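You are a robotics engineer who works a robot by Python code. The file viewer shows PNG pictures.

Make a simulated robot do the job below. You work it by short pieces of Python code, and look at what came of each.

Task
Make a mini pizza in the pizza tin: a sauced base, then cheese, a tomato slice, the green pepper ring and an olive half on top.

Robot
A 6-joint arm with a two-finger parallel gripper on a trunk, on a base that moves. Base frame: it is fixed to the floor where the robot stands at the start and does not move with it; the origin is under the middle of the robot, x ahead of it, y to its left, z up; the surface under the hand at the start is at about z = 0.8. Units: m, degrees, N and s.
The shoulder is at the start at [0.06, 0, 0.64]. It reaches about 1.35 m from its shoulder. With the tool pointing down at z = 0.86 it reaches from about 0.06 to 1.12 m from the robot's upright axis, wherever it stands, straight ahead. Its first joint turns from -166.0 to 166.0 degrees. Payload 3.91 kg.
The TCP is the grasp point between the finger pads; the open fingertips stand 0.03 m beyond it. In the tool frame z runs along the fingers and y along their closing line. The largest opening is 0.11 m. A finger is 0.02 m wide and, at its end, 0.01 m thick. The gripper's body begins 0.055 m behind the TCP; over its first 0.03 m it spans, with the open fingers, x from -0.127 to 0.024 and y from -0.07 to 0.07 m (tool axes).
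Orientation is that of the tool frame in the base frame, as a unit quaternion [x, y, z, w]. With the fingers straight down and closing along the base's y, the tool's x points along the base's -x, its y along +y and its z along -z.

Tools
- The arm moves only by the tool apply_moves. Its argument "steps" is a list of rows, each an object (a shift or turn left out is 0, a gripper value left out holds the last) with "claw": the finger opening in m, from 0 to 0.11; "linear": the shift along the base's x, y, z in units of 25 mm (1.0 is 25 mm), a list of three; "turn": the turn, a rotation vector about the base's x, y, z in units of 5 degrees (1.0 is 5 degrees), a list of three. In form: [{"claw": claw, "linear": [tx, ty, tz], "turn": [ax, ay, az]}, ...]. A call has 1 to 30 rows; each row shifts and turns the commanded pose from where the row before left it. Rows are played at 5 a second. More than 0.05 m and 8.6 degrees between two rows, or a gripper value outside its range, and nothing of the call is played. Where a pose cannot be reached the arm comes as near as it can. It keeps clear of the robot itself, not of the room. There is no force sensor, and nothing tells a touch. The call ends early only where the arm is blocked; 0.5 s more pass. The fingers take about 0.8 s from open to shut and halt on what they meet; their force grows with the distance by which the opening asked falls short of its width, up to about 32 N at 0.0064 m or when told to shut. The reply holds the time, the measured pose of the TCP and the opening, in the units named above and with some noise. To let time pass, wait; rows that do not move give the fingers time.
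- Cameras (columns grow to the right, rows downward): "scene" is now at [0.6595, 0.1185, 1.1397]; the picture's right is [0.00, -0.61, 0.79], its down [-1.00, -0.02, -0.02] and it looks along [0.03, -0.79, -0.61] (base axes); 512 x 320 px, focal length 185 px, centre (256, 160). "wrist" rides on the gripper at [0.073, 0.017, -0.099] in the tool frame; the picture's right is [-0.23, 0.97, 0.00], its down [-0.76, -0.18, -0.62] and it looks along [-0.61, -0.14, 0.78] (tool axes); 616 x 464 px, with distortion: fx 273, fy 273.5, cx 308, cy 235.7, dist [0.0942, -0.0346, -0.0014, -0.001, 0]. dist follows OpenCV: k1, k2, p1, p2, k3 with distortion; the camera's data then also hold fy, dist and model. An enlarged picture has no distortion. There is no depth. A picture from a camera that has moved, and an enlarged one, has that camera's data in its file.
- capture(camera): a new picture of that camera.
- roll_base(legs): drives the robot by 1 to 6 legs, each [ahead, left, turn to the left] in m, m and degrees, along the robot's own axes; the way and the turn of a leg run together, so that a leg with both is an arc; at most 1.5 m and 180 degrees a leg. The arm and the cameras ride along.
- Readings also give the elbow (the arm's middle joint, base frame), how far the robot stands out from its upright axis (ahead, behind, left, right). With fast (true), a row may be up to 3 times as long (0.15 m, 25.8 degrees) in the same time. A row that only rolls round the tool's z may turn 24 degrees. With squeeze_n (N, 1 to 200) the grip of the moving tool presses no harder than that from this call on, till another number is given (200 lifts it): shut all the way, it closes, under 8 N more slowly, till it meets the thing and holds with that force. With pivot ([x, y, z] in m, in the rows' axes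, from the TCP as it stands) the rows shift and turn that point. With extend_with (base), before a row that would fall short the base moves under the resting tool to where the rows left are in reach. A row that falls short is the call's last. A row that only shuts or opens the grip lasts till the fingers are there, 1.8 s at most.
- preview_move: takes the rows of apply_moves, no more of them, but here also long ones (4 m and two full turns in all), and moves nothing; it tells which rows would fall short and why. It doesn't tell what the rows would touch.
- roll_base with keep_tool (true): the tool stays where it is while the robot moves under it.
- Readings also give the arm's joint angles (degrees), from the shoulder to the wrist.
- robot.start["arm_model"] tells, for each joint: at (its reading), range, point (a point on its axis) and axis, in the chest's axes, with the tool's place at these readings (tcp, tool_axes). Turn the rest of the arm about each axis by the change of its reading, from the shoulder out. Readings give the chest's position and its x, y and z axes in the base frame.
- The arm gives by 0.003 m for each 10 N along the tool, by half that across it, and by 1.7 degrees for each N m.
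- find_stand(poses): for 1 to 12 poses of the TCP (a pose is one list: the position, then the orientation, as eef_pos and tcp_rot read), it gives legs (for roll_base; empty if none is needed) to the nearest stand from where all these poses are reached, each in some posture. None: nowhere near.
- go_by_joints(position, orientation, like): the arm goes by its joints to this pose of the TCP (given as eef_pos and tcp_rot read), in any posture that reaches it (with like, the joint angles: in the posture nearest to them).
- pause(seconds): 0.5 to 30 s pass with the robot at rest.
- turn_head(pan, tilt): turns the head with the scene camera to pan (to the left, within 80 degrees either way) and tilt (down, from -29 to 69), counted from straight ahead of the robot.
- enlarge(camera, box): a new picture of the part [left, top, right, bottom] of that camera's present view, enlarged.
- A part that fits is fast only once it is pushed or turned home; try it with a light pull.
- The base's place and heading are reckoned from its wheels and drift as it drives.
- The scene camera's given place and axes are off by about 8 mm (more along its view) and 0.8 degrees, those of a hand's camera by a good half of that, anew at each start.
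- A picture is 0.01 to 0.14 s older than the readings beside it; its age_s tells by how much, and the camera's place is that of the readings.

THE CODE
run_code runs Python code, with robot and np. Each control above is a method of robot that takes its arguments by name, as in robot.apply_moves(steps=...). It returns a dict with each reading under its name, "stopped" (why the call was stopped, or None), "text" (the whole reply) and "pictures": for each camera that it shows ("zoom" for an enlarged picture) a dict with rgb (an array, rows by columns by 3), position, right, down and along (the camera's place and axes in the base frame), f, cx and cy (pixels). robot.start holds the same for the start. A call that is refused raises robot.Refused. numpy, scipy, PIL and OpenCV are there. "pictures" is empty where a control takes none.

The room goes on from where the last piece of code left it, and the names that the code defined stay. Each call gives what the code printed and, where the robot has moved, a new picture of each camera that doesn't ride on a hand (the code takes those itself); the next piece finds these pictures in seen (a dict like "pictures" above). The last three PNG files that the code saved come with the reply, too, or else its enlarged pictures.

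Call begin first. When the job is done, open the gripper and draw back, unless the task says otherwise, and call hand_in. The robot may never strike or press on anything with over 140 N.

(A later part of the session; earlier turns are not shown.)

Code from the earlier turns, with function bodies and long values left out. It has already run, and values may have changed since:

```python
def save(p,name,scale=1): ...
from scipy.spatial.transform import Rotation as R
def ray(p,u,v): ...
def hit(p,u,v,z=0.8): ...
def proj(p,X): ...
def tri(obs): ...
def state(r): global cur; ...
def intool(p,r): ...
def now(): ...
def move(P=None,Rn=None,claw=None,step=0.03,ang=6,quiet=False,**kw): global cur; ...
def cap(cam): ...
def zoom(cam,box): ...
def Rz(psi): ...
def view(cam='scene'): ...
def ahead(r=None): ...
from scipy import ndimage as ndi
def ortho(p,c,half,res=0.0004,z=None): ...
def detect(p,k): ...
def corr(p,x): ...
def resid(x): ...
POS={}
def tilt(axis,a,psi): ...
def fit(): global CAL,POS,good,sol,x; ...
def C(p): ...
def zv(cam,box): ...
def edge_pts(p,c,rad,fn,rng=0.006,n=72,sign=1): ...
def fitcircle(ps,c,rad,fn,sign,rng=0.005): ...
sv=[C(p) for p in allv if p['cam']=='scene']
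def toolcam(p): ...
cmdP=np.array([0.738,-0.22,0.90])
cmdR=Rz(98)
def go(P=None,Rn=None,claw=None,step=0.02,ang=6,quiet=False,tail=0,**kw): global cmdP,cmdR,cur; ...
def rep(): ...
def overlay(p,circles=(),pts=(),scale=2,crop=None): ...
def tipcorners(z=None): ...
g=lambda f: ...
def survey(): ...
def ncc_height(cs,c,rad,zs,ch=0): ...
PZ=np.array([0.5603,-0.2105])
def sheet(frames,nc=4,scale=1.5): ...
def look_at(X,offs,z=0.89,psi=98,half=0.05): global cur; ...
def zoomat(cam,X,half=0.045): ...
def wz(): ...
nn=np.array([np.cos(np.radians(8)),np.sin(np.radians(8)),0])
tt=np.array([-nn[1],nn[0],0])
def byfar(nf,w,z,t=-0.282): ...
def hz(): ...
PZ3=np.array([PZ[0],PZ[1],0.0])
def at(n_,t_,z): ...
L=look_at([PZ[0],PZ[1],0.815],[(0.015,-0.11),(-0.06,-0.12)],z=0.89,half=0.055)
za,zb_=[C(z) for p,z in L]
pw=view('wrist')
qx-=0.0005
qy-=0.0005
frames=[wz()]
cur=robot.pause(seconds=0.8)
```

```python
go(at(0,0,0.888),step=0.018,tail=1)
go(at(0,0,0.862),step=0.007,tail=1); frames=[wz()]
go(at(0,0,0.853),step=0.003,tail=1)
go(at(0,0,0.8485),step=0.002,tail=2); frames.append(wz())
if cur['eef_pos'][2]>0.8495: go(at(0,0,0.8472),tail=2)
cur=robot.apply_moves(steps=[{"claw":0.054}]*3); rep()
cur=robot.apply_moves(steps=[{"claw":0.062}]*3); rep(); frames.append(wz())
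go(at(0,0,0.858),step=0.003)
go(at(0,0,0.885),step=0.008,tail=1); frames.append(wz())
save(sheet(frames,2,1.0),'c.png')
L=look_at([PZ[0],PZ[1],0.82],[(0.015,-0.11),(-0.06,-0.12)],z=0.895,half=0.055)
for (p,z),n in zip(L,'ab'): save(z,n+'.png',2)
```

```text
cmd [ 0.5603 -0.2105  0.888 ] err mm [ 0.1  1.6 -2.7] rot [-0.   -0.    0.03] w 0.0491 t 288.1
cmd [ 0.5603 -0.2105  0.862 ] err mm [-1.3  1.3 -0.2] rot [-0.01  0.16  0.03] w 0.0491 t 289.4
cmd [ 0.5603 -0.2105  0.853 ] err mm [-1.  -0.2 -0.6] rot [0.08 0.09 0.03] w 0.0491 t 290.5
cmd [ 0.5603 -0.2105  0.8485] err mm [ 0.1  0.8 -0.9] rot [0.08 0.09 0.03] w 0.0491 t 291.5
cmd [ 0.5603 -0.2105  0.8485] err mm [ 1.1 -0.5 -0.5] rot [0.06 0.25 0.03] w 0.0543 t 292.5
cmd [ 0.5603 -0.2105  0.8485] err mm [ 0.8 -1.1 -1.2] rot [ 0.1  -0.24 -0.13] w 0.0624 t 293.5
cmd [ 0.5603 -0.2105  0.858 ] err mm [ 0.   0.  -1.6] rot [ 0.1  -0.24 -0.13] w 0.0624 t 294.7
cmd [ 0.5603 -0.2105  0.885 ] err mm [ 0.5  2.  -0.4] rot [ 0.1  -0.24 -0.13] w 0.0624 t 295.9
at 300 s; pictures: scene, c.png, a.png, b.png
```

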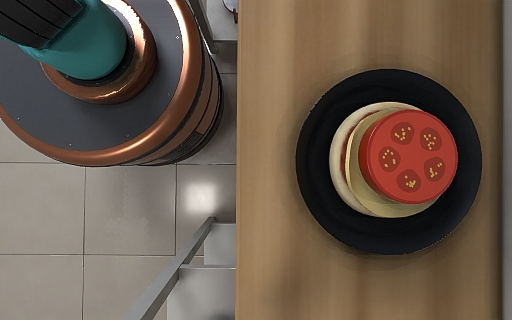

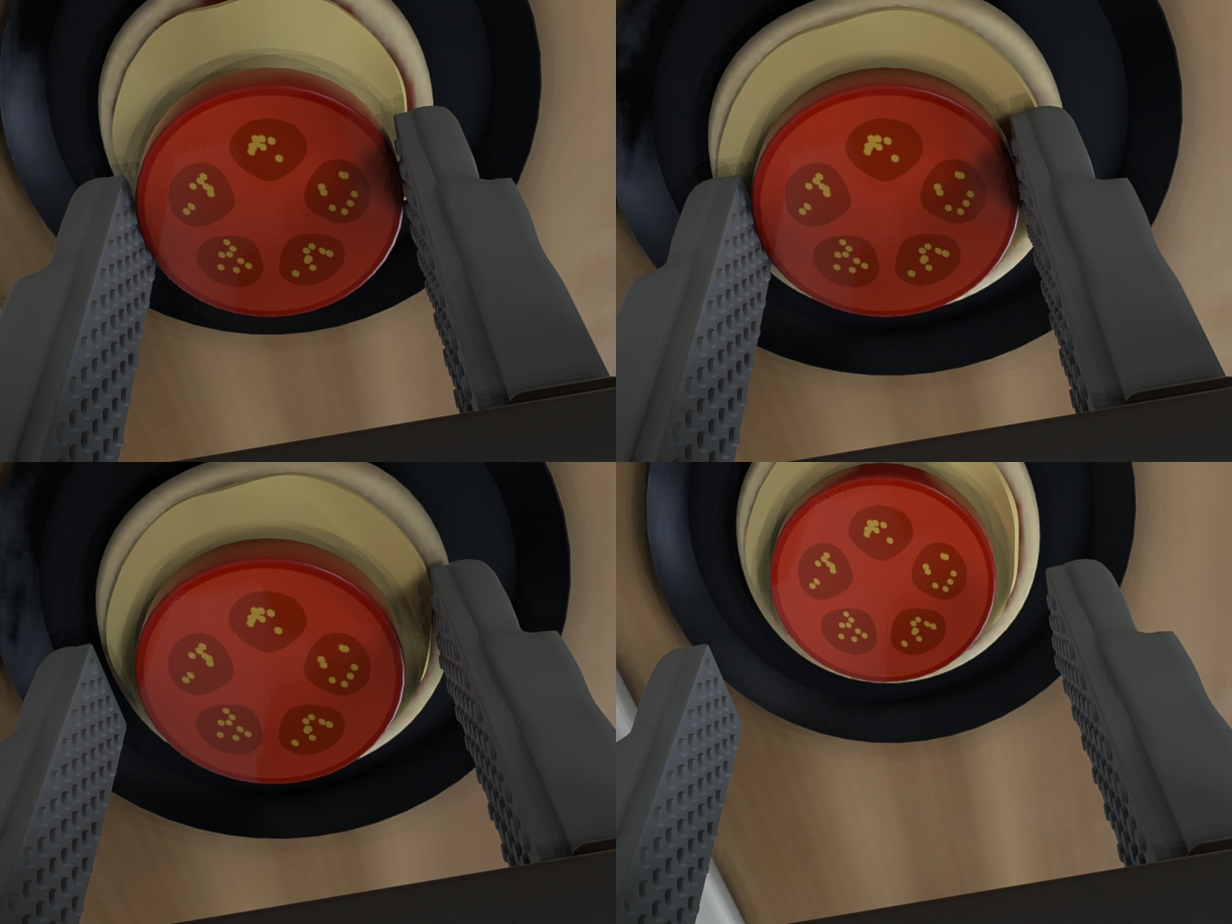

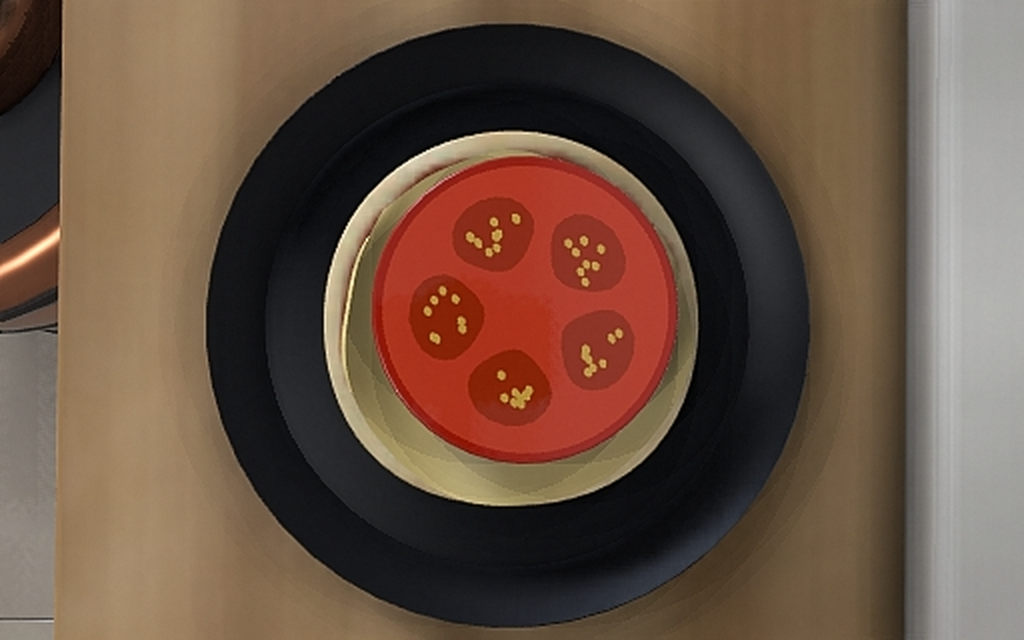

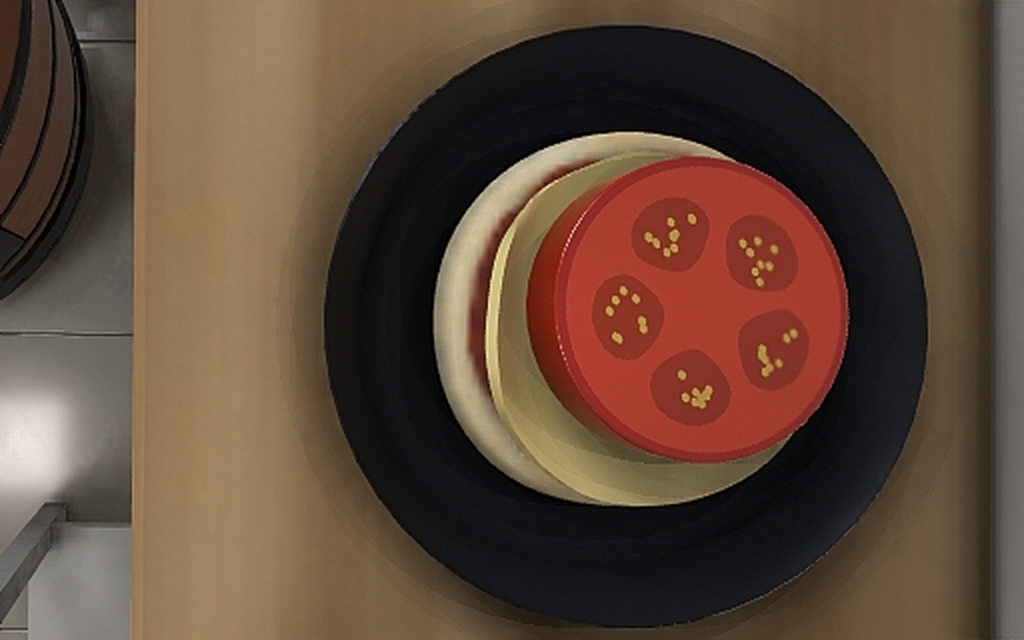

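```python
za,zb_=[C(z) for p,z in L]
S=np.array([tri([(za,a[0]/2,a[1]/2),(zb_,b[0]/2,b[1]/2)])[0] for a,b in [((516,218),(692,218)),((601,248),(774,249)),((618,333),(793,334)),((501,375),(682,375)),((436,338),(617,338)),((442,290),(623,290)),((470,237),(648,237))]])
print(S); Am=np.c_[S[:,:2]-PZ,np.ones(len(S))]; pl=np.linalg.lstsq(Am,S[:,2],rcond=None)[0]; print('plane',pl,np.degrees(pl[:2]))
TOM=hit(za,(372+678)/4,(156+463)/4,pl[2]); print('tomato centre',TOM)
go([0.66,-0.29,0.90],step=0.025,claw=0.058)
go([0.751,-0.265,0.885],Rz(91),step=0.02,tail=2); cur=robot.pause(seconds=0.5); print('ahead',ahead(),cur['joint angles'])
p,z=zoomat('scene',[0.7803,-0.1789,0.818],0.035); G=C(z)
im,W,_=ortho(G,np.array([0.7803,-0.1789,0.819]),0.03,res=0.0001); save(im,'a.png',1.3)
f=im.astype(float); m=ndi.binary_fill_holes((f[...,1]-f[...,2]>16)&(f[...,1]-f[...,0]>10)); l,_=ndi.label(m); m=l==l[300,300]; Q=W[m][:,:2]; print(Q.mean(0))
for a in range(-5,25,3):
    d=np.array([np.cos(np.radians(a)),np.sin(np.radians(a))]); e=np.array([-d[1],d[0]]); print(a,round(np.ptp(Q@d),4),round(np.ptp(Q@e),4))
```

```text
[[ 0.5582 -0.1942  0.8255]
 [ 0.5725 -0.1971  0.8248]
 [ 0.577  -0.2105  0.8251]
 [ 0.5591 -0.2196  0.8262]
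 [ 0.548  -0.2151  0.8263]
 [ 0.5479 -0.2073  0.8263]
 [ 0.5512 -0.1982  0.8258]]
plane [-0.042  -0.0295  0.8258] [-2.4053 -1.6883]
tomato centre [ 0.5615 -0.2086  0.8258]
cmd [ 0.66 -0.29  0.9 ] err mm [0.  1.  0.3] rot [ 0.17 -0.15 -0.13] w 0.0583 t 302.1
cmd [ 0.751 -0.265  0.885] err mm [ 0.2 -0.9  0.3] rot [-0.   -0.    0.13] w 0.0583 t 303.6
ahead 0.057768897475602654 [21.1, 14.9, 0.0, 91.2, 0.1, 73.5, -112.2]
[ 0.7801 -0.1786]
-5 0.0427 0.0422
-2 0.0421 0.0417
1 0.0416 0.0413
4 0.041 0.0409
7 0.0407 0.0406
10 0.0406 0.0406
13 0.0409 0.041
16 0.0412 0.0415
19 0.0417 0.042
22 0.042 0.0424
at 304 s; pictures: scene, a.png
```

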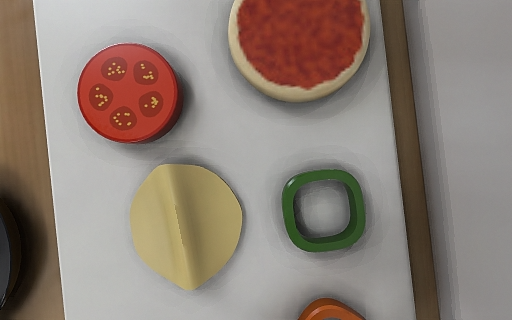

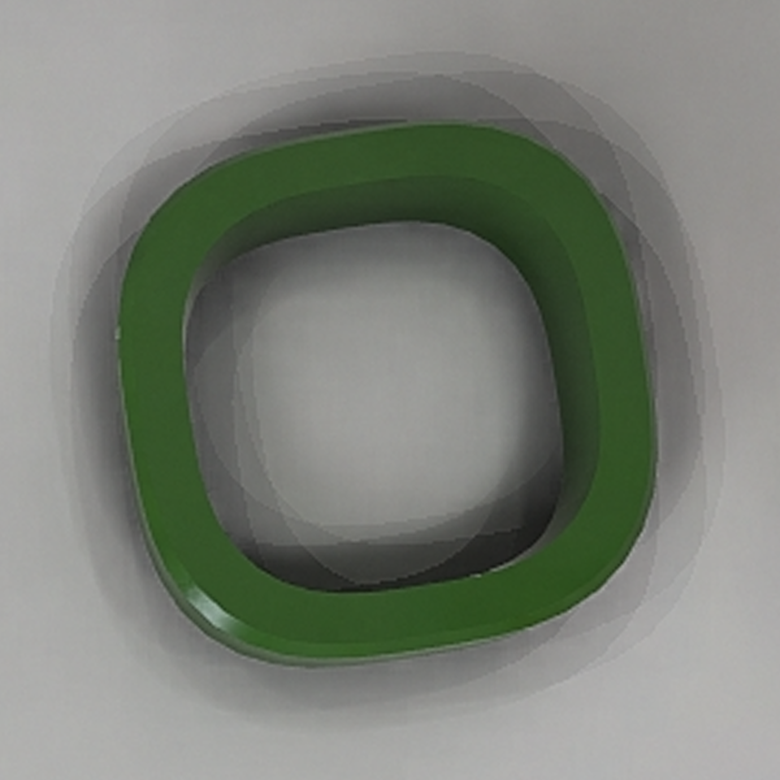

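```python
Rg=R.from_rotvec(-tt*1.5,degrees=True)*Rz(98.5)
def tipto(x,y,z,Rn): return np.array([x,y,z])-Rn.apply([0,0,0.031])
gx,gy=0.7799,-0.1787
go(tipto(gx-0.012,gy,0.852,Rg),Rg,step=0.02,claw=0.055)
go(tipto(gx,gy,0.835,Rg),step=0.005,tail=2); print('ahead',ahead())
pw=view('wrist'); save(overlay(pw,[],tipcorners(0.8125),scale=2.5,crop=(100,40,520,340)),'a.png')
go(tipto(gx,gy,0.821,Rg),step=0.005,tail=1)
go(tipto(gx,gy,0.8150,Rg),step=0.002,tail=2)
frames=[wz()]
cur=robot.apply_moves(steps=[{"claw":0.036}],squeeze_n=5); cur=robot.pause(seconds=0.8); rep(); Pg=np.array(cur['eef_pos']); frames.append(wz())
go(tipto(gx-0.001,gy,0.824,Rg),step=0.003,tail=1); frames.append(wz())
go(tipto(gx-0.008,gy,0.86,Rg),step=0.008,tail=1); frames.append(wz())
save(sheet(frames,2,1.0),'b.png')
```

```text
cmd [ 0.7671 -0.1788  0.883 ] err mm [-1.1 -1.5 -0.6] rot [-0.11  0.19 -0.15] w 0.0541 t 305.7
cmd [ 0.7791 -0.1788  0.866 ] err mm [ 1.2 -0.3  0.5] rot [ 0.05  0.2  -0.22] w 0.0541 t 307.2
ahead 0.053617272610120614
cmd [ 0.7791 -0.1788  0.852 ] err mm [ 0.   0.4 -0.4] rot [ 0.05  0.2  -0.22] w 0.0541 t 308.7
cmd [ 0.7791 -0.1788  0.846 ] err mm [-0.1 -0.6 -1.8] rot [ 0.05  0.2  -0.22] w 0.0541 t 309.7
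cmd [ 0.7791 -0.1788  0.846 ] err mm [-0.3 -0.8 -2.3] rot [ 0.06  0.04 -0.06] w 0.0401 t 311.9
cmd [ 0.7781 -0.1788  0.855 ] err mm [ 0.1  1.1 -2. ] rot [ 0.24 -0.11 -0.06] w 0.0401 t 313.1
cmd [ 0.7711 -0.1788  0.891 ] err mm [ 0.7 -0.9  0. ] rot [ 0.24 -0.11 -0.06] w 0.0401 t 314.5
at 314 s; pictures: scene, a.png, b.png
```

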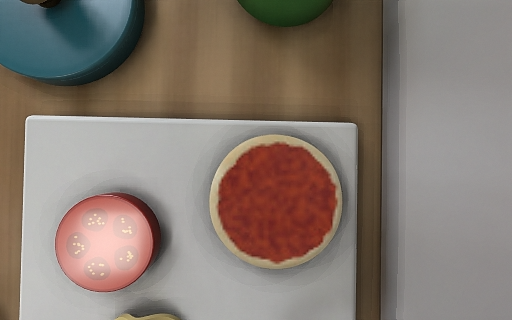

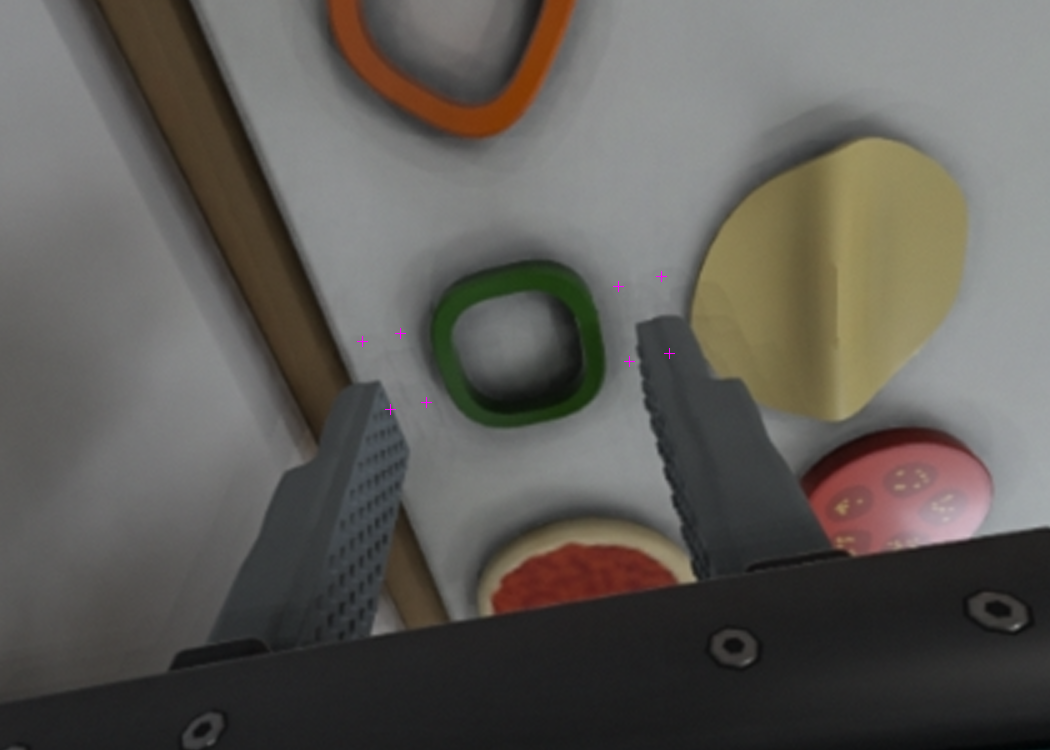

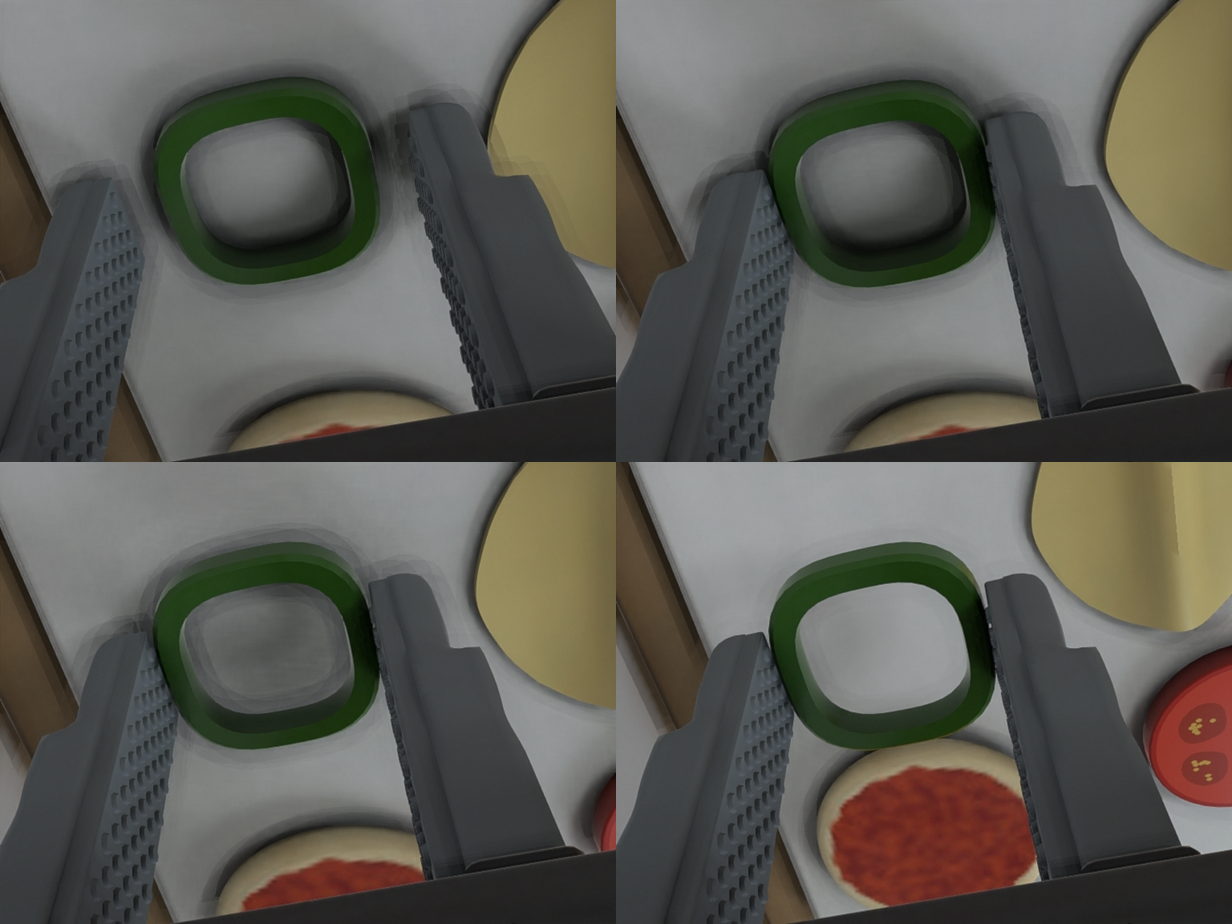

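```python
rx,ry=0.5613,-0.2098
go([rx,ry,0.893],Rz(98.5),step=0.02,tail=1)
go([rx,ry,0.870],step=0.007,tail=1); frames=[wz()]
go([rx,ry,0.862],step=0.003,tail=1)
go([rx,ry,0.8582],step=0.002,tail=2); frames.append(wz())
if cur['eef_pos'][2]>0.8585: go([rx,ry,0.857],tail=2)
cur=robot.apply_moves(steps=[{"claw":0.045}]*3); rep()
cur=robot.apply_moves(steps=[{"claw":0.054}]*3); rep(); frames.append(wz())
go([rx,ry,0.868],step=0.003)
go([rx,ry,0.895],step=0.008,tail=1); frames.append(wz())
save(sheet(frames,2,1.0),'c.png')
L=look_at([PZ[0],PZ[1],0.825],[(0.015,-0.11),(-0.06,-0.12)],z=0.90,half=0.055)
for (p,z),n in zip(L,'ab'): save(z,n+'.png',2)
```

```text
cmd [ 0.5613 -0.2098  0.893 ] err mm [ 0.4  1.3 -1.8] rot [-0.09  0.07  0.1 ] w 0.0401 t 317.1
cmd [ 0.5613 -0.2098  0.87  ] err mm [0.1 1.9 0.2] rot [-0.09  0.07  0.1 ] w 0.0401 t 318.5
cmd [ 0.5613 -0.2098  0.862 ] err mm [-0.8 -0.1 -1.6] rot [-0.17  0.15  0.1 ] w 0.0401 t 319.5
cmd [ 0.5613 -0.2098  0.8582] err mm [-1.3  0.6 -0.1] rot [-0.09  0.07  0.1 ] w 0.0401 t 320.4
cmd [ 0.5613 -0.2098  0.8582] err mm [-1.6  0.9 -0.4] rot [-0.17  0.15  0.1 ] w 0.0451 t 321.4
cmd [ 0.5613 -0.2098  0.8582] err mm [ 0.5  0.1 -1.3] rot [-0.01  0.16  0.1 ] w 0.0544 t 322.4
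cmd [ 0.5613 -0.2098  0.868 ] err mm [-0.1 -0.2 -0.2] rot [-0.19  0.31  0.17] w 0.0544 t 323.7
cmd [ 0.5613 -0.2098  0.895 ] err mm [-2.4  0.9 -0.1] rot [-0.17  0.15  0.17] w 0.0544 t 325.0
at 329 s; pictures: scene, c.png, a.png, b.png
```

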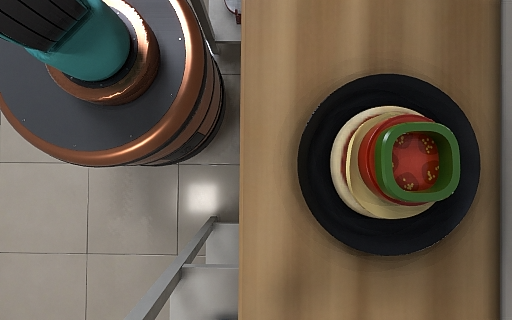

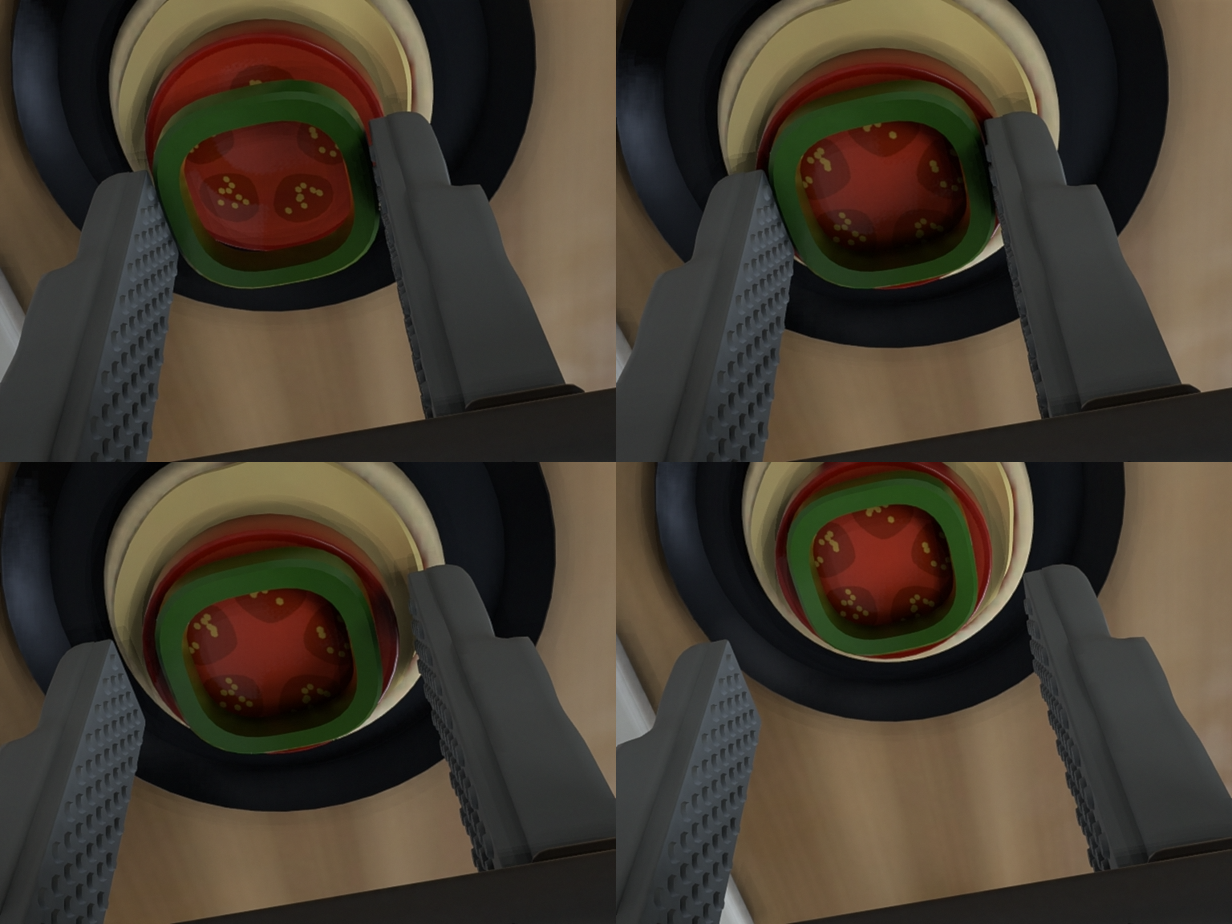

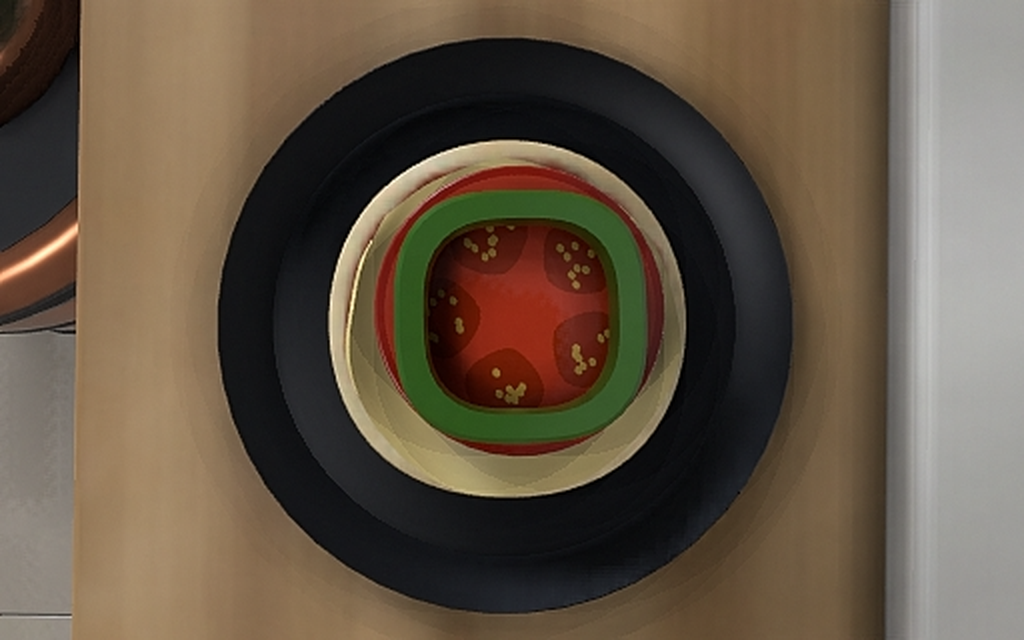

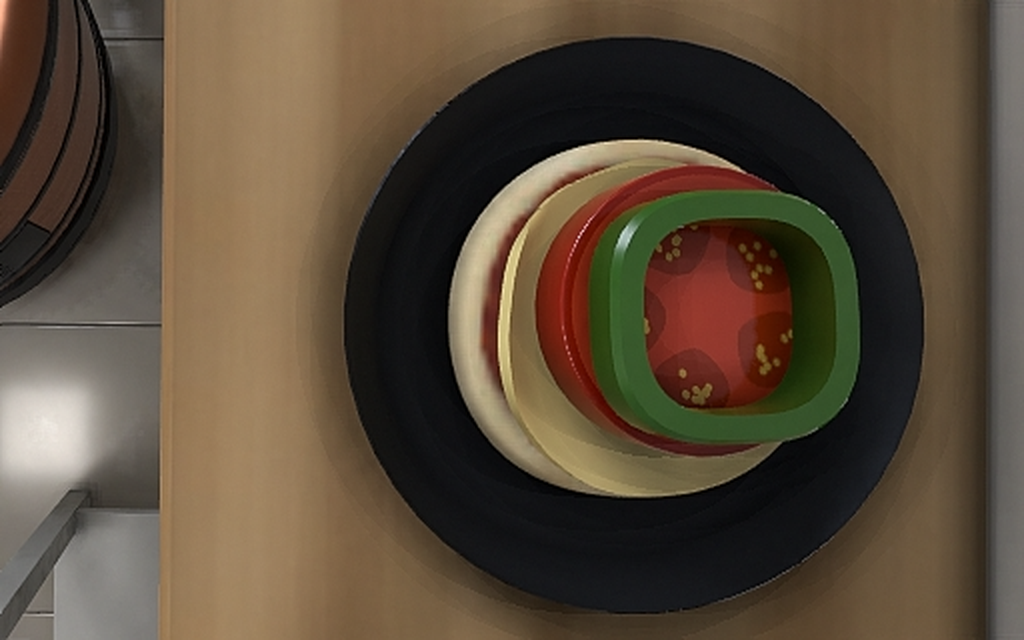

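```python
za,zb_=[C(z) for p,z in L]
for nm,ob in {'in left':[(za,427,320),(zb_,642,320)],'in right':[(za,619,315),(zb_,836,315)]}.items():
    X,r_=tri([(p,u/2,v/2) for p,u,v in ob]); print(nm,X,r_)
RING=hit(za,(427+619)/4,(218+412)/4,0.8335); print('ring centre',RING)
ox,oy=POS['ol2'][:2]
go([0.66,-0.35,0.90],Rz(90),claw=0.034,step=0.025)
go([ox,oy,0.89],Rz(86),step=0.02)
go([ox,oy,0.866],step=0.008,tail=2); cur=robot.pause(seconds=0.5); print(ahead())
pw=view('wrist'); save(overlay(pw,[([ox,oy,0.8135],0.0105)],tipcorners(0.8125),scale=4,crop=(200,110,440,290)),'a.png')
z=zv('wrist',[250,130,370,230]); im,W,_=ortho(C(z),np.array([ox,oy,0.8145]),0.02,res=0.0001); save(im,'b.png',1.5)
m=ndi.binary_fill_holes(im.astype(float).mean(-1)<60); l,_=ndi.label(m); m=l==l[200,200]; Q=W[m][:,:2]; print(Q.mean(0)); ev,V=np.linalg.eigh(np.cov(Q.T)); print(4*np.sqrt(ev),np.degrees(np.arctan2(V[1,0],V[0,0])))
```

```text
in left [ 0.5467 -0.2123  0.8319] [0. 0.]
in right [ 0.577  -0.2074  0.8319] [0. 0.]
ring centre [ 0.5617 -0.2095  0.8335]
cmd [ 0.66 -0.35  0.9 ] err mm [-1.2  2.  -1.4] rot [0.16 0.32 0.  ] w 0.0349 t 331.3
cmd [ 0.7725 -0.3822  0.89  ] err mm [-1.6 -0.2 -0.9] rot [0.17 0.32 0.27] w 0.0349 t 333.0
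cmd [ 0.7725 -0.3822  0.866 ] err mm [-0.4  0.7 -1.7] rot [0.17 0.32 0.27] w 0.0349 t 334.1
0.06107051473437608
[ 0.7723 -0.382 ]
[0.0161 0.022 ] 144.8398209541606
at 335 s; pictures: scene, a.png, b.png
```

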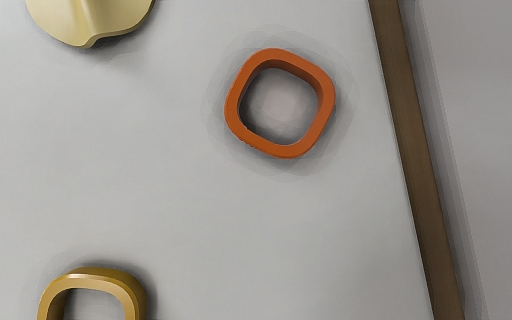

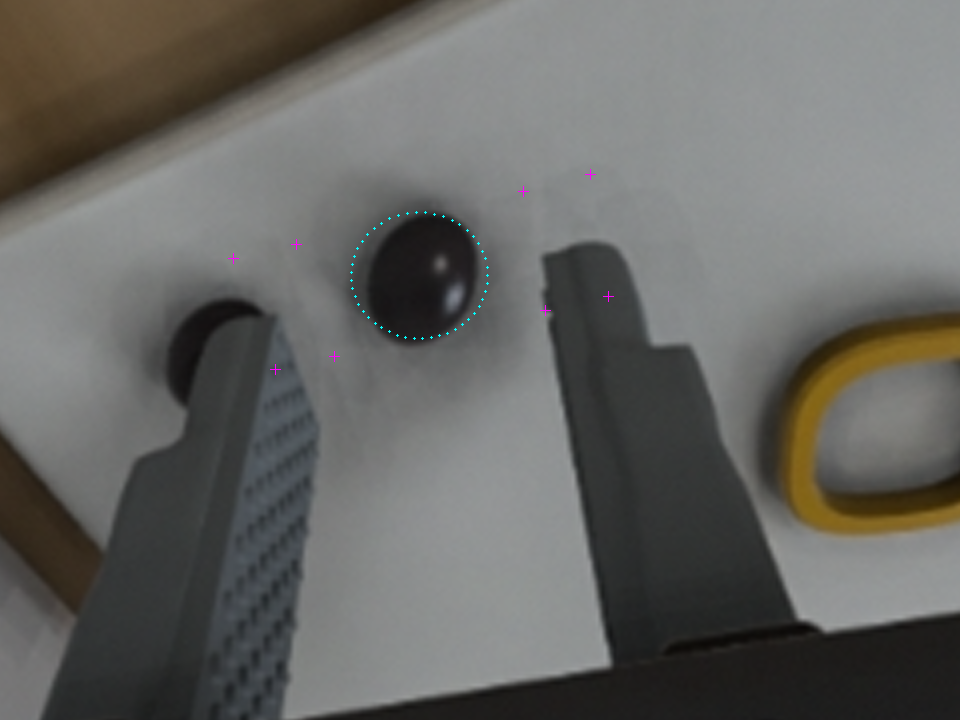

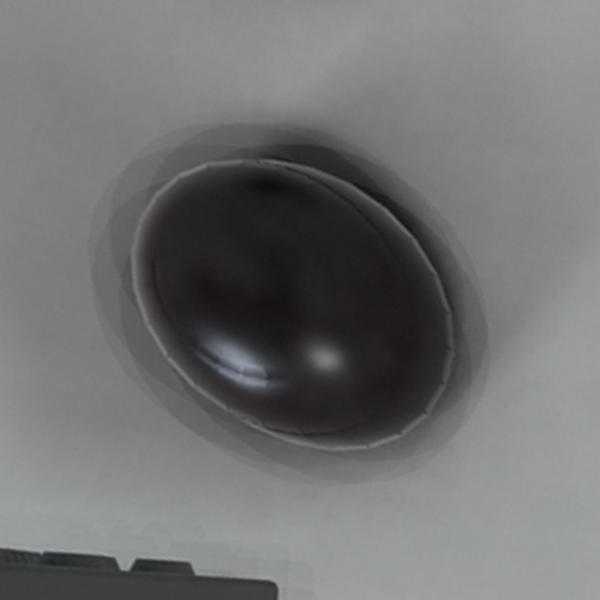

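```python
ox,oy=0.7712,-0.3818
go([ox,oy,0.866],Rz(75),claw=0.026,ang=4,tail=3); print(ahead())
go([ox,oy,0.855],step=0.004,tail=2)
def oz(): return zv('wrist',[255,160,375,260])['rgb']
frames=[oz()]
go([ox,oy,0.848],step=0.003,tail=1)
go([ox,oy,0.8448],step=0.002,tail=2); frames.append(oz())
save(sheet(frames,2,1.0),'a.png')
```

```text
cmd [ 0.7712 -0.3818  0.866 ] err mm [-0.6 -0.5 -1.1] rot [ 0.13  0.39 -0.11] w 0.0275 t 336.3
0.06467190856013005
cmd [ 0.7712 -0.3818  0.855 ] err mm [-1.2 -0.1 -1.8] rot [ 0.27  0.21 -0.11] w 0.0275 t 337.9
cmd [ 0.7712 -0.3818  0.848 ] err mm [-0.9 -0.3 -0.9] rot [ 0.36  0.28 -0.11] w 0.0259 t 338.9
cmd [ 0.7712 -0.3818  0.8448] err mm [-0.1 -1.  -1.3] rot [ 0.36  0.28 -0.11] w 0.0259 t 339.8
at 340 s; pictures: scene, a.png
```

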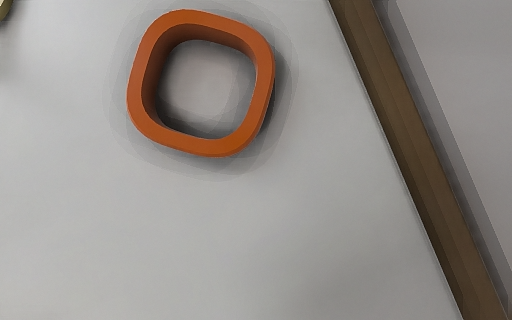

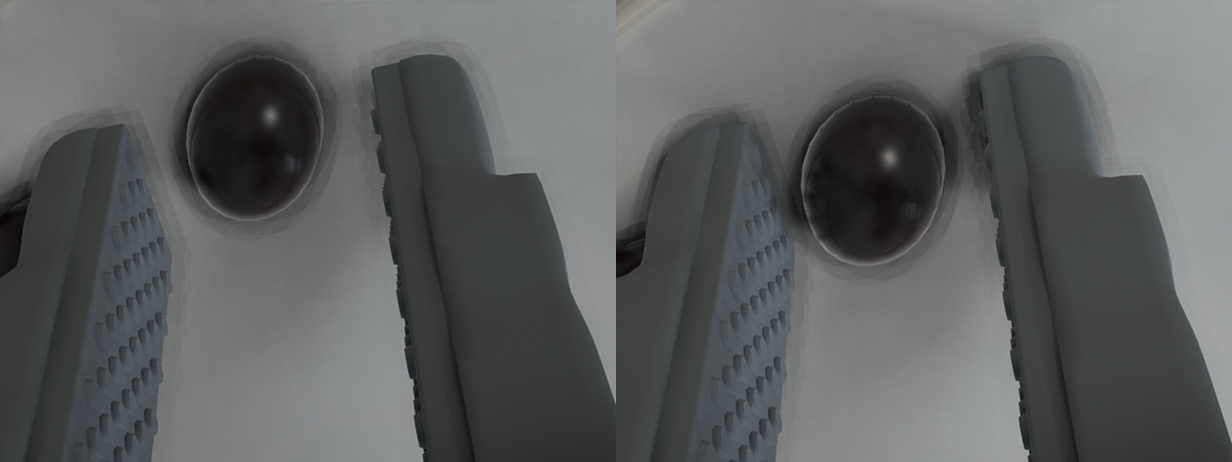

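```python
cur=robot.apply_moves(steps=[{"claw":0.011}],squeeze_n=4); cur=robot.pause(seconds=0.8); rep(); Pg=np.array(cur['eef_pos']); frames=[oz()]
go([ox,oy,0.850],step=0.002,tail=1); frames.append(oz())
go([ox,oy,0.860],step=0.004,tail=1); frames.append(oz())
go([ox-0.008,oy,0.885],step=0.008,tail=1); frames.append(oz())
save(sheet(frames,2,1.0),'a.png')
```

```text
cmd [ 0.7712 -0.3818  0.8448] err mm [ 0.1 -1.1 -1.4] rot [ 0.43  0.19 -0.11] w 0.0169 t 341.6
cmd [ 0.7712 -0.3818  0.85  ] err mm [-1.2 -0.4 -0.6] rot [ 0.52  0.26 -0.11] w 0.0169 t 343.1
cmd [ 0.7712 -0.3818  0.86  ] err mm [-2.2  1.7 -1.1] rot [ 0.52  0.26 -0.11] w 0.0169 t 344.1
cmd [ 0.7632 -0.3818  0.885 ] err mm [-1.3  0.1 -0.2] rot [ 0.36  0.28 -0.21] w 0.0169 t 345.4
at 345 s; pictures: scene, a.png
```

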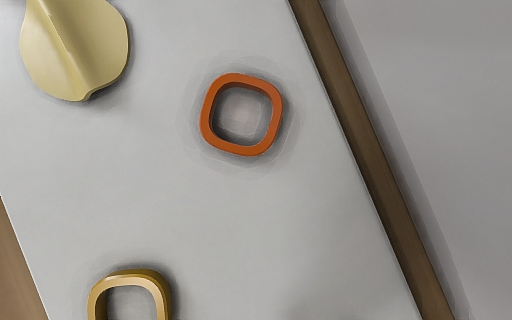

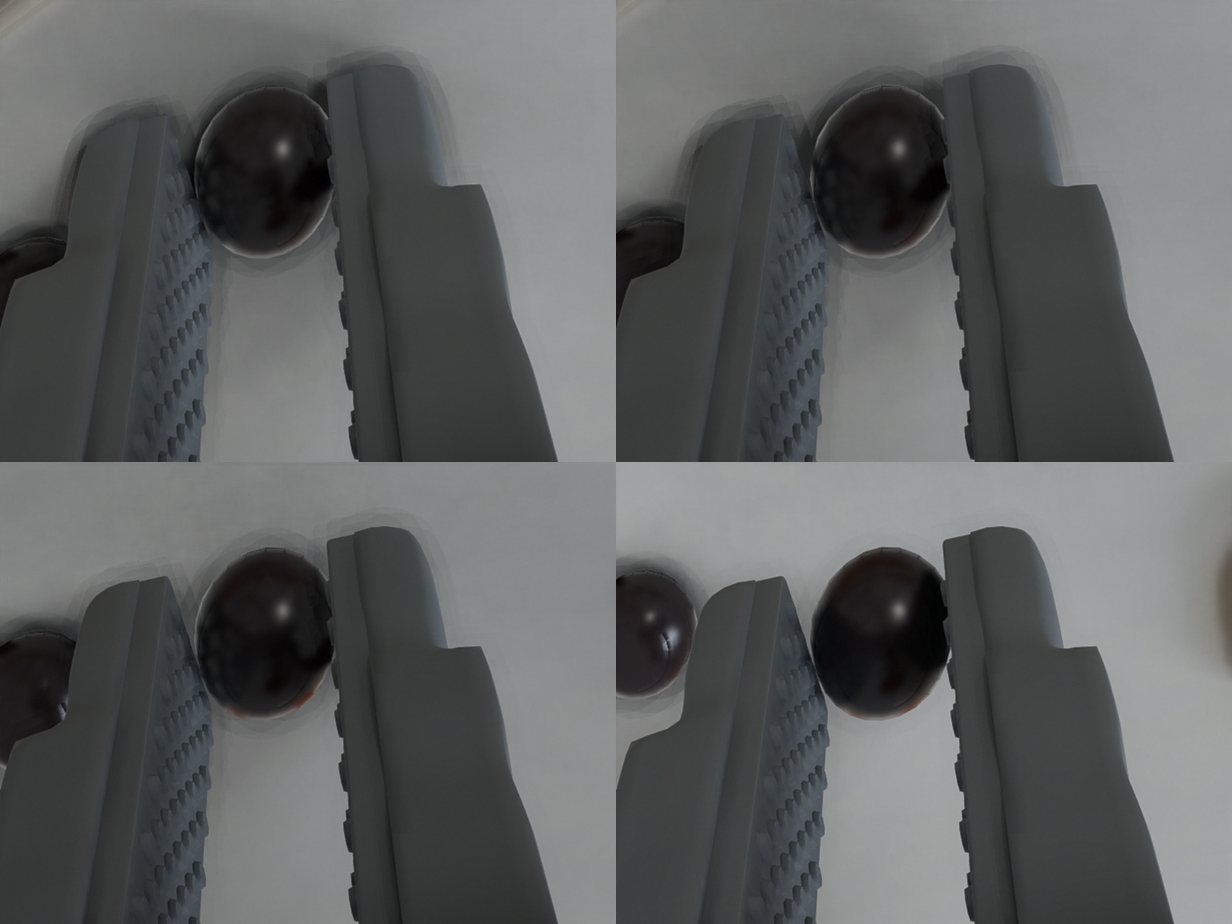

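```python
lx,ly=0.5618,-0.2103
go([0.745,-0.365,0.895],step=0.012)
go([lx,ly,0.895],step=0.016,tail=1)
go([lx,ly,0.876],step=0.006,tail=1); frames=[wz()]
go([lx,ly,0.868],step=0.003,tail=1)
go([lx,ly,0.8655],step=0.002,tail=2); frames.append(wz())
save(sheet(frames,2,1.2),'a.png')
```

```text
cmd [ 0.745 -0.365  0.895] err mm [-1.8  1.2 -0.2] rot [ 0.2   0.3  -0.11] w 0.0169 t 346.4
cmd [ 0.5618 -0.2103  0.895 ] err mm [-0.7  0.7 -0.2] rot [ 0.2   0.3  -0.11] w 0.0169 t 349.9
cmd [ 0.5618 -0.2103  0.876 ] err mm [-2.   0.5 -1.1] rot [ 0.29  0.37 -0.11] w 0.0169 t 351.1
cmd [ 0.5618 -0.2103  0.868 ] err mm [ 0.   0.1 -1.2] rot [ 0.29  0.37 -0.11] w 0.0169 t 352.0
cmd [ 0.5618 -0.2103  0.8655] err mm [-0.4  0.7  0.7] rot [ 0.2   0.3  -0.11] w 0.0169 t 352.8
at 353 s; pictures: scene, a.png
```

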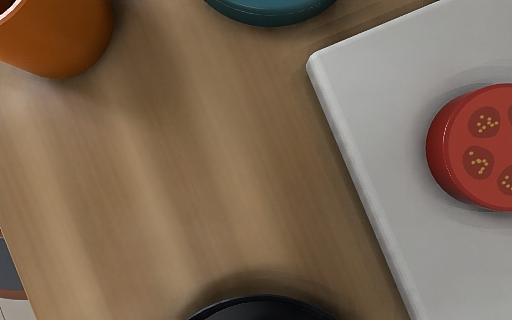

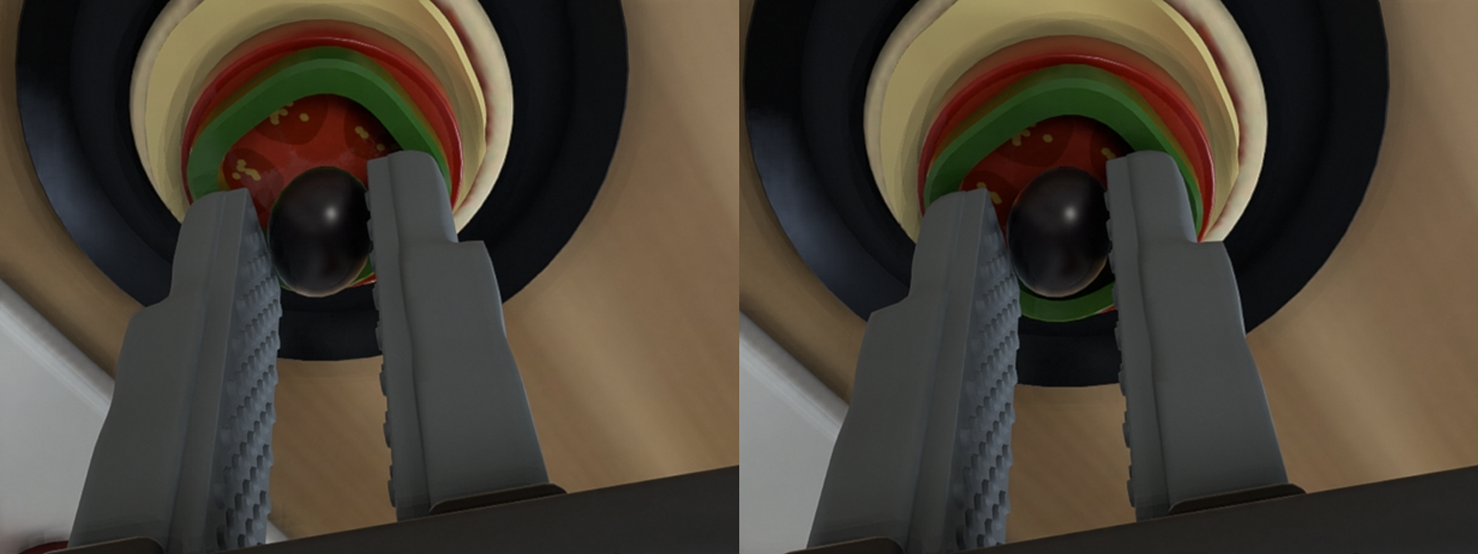

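```python
go([lx,ly-0.0005,0.8638],step=0.002,tail=2); frames=[wz()]
cur=robot.apply_moves(steps=[{"claw":0.024}]*3); rep(); frames.append(wz())
go([lx,ly,0.875],step=0.004)
go([lx,ly,0.90],step=0.008,claw=0.06,tail=1); frames.append(wz())
save(sheet(frames,3,0.85),'c.png')
L=look_at([PZ[0],PZ[1],0.825],[(0.015,-0.11),(-0.06,-0.12)],z=0.90,half=0.055)
for (p,z),n in zip(L,'ab'): save(z,n+'.png',2)
```

```text
cmd [ 0.5618 -0.2108  0.8638] err mm [-0.3  0.8 -1.2] rot [ 0.38  0.44 -0.11] w 0.0169 t 353.6
cmd [ 0.5618 -0.2108  0.8638] err mm [-0.6  0.6 -1.5] rot [ 0.21 -0.27 -0.11] w 0.0244 t 354.5
cmd [ 0.5618 -0.2103  0.875 ] err mm [-1.6  1.2 -0.8] rot [ 0.21 -0.27  0.05] w 0.0244 t 355.6
cmd [ 0.5618 -0.2103  0.9   ] err mm [ 0.5  0.6 -0.3] rot [0.   0.   0.05] w 0.0603 t 357.1
at 361 s; pictures: scene, c.png, a.png, b.png
```

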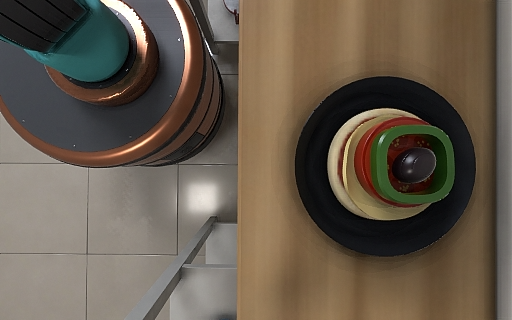

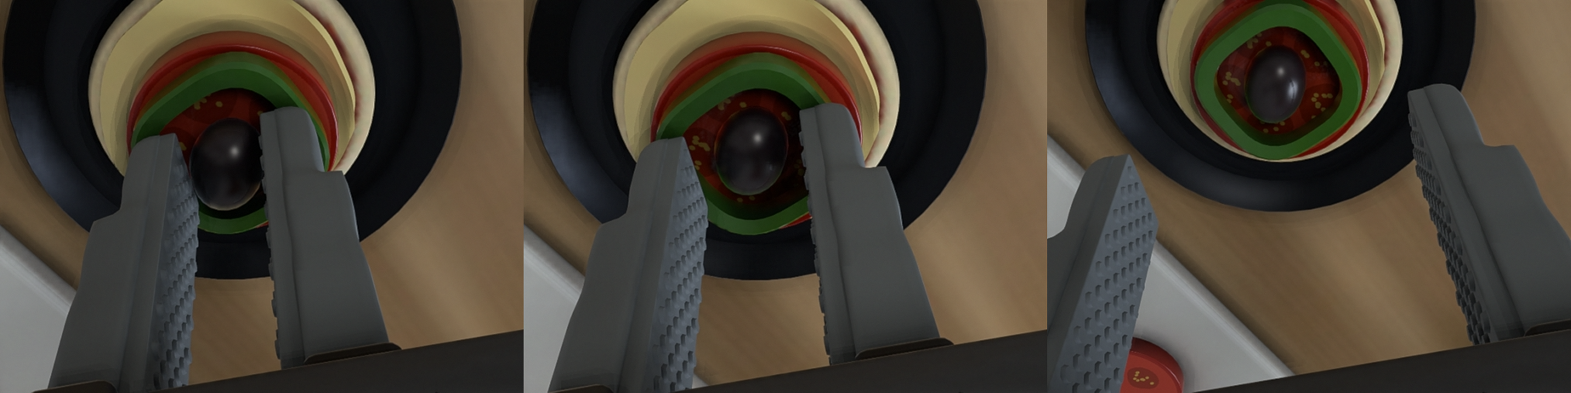

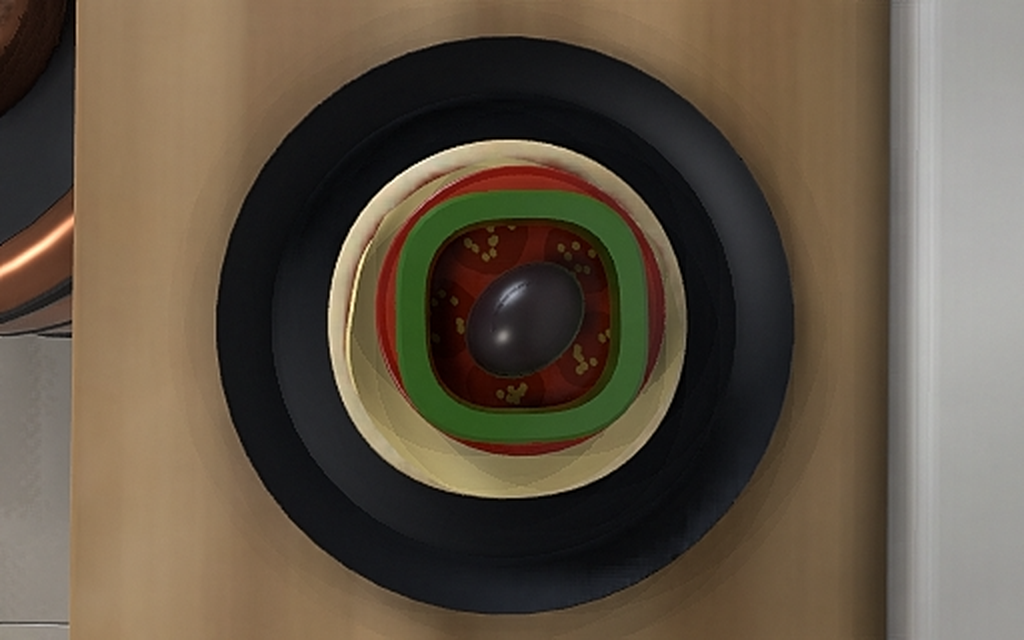

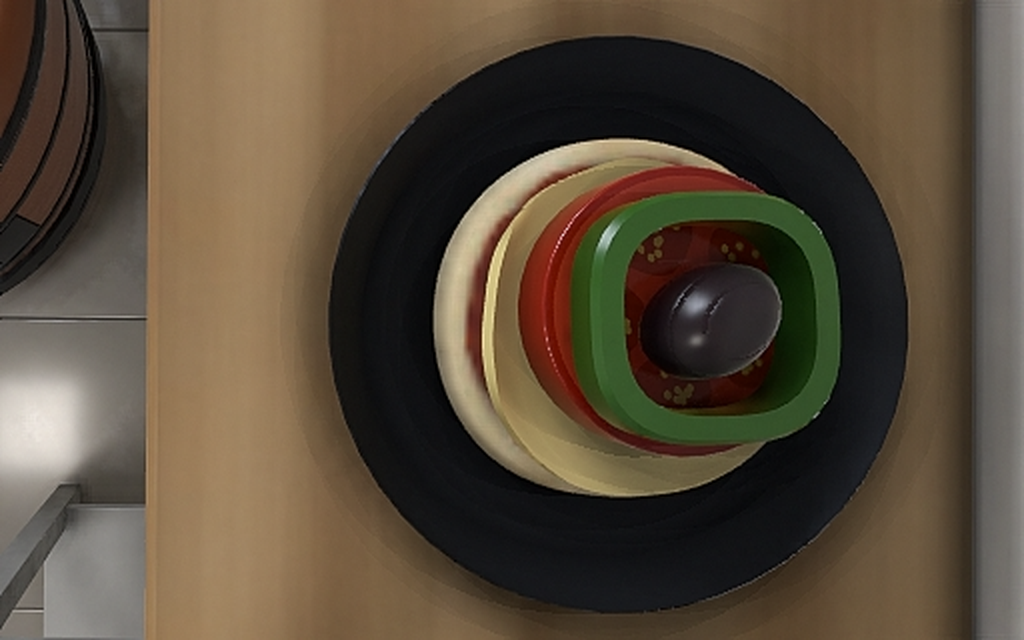

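```python
go([0.60,-0.32,0.905],claw=0.004,step=0.02)
L=look_at([0.695,-0.187,0.815],[(0.015,-0.11),(-0.06,-0.12)],z=0.90)
for (p,z),n in zip(L,'ab'): save(z,n+'.png',2)
```

```text
cmd [ 0.6   -0.32   0.905] err mm [-2.2  2.5  0.4] rot [ 0.14  0.33 -0.21] w 0.0352 t 363.0
at 367 s; pictures: scene, a.png, b.png
```

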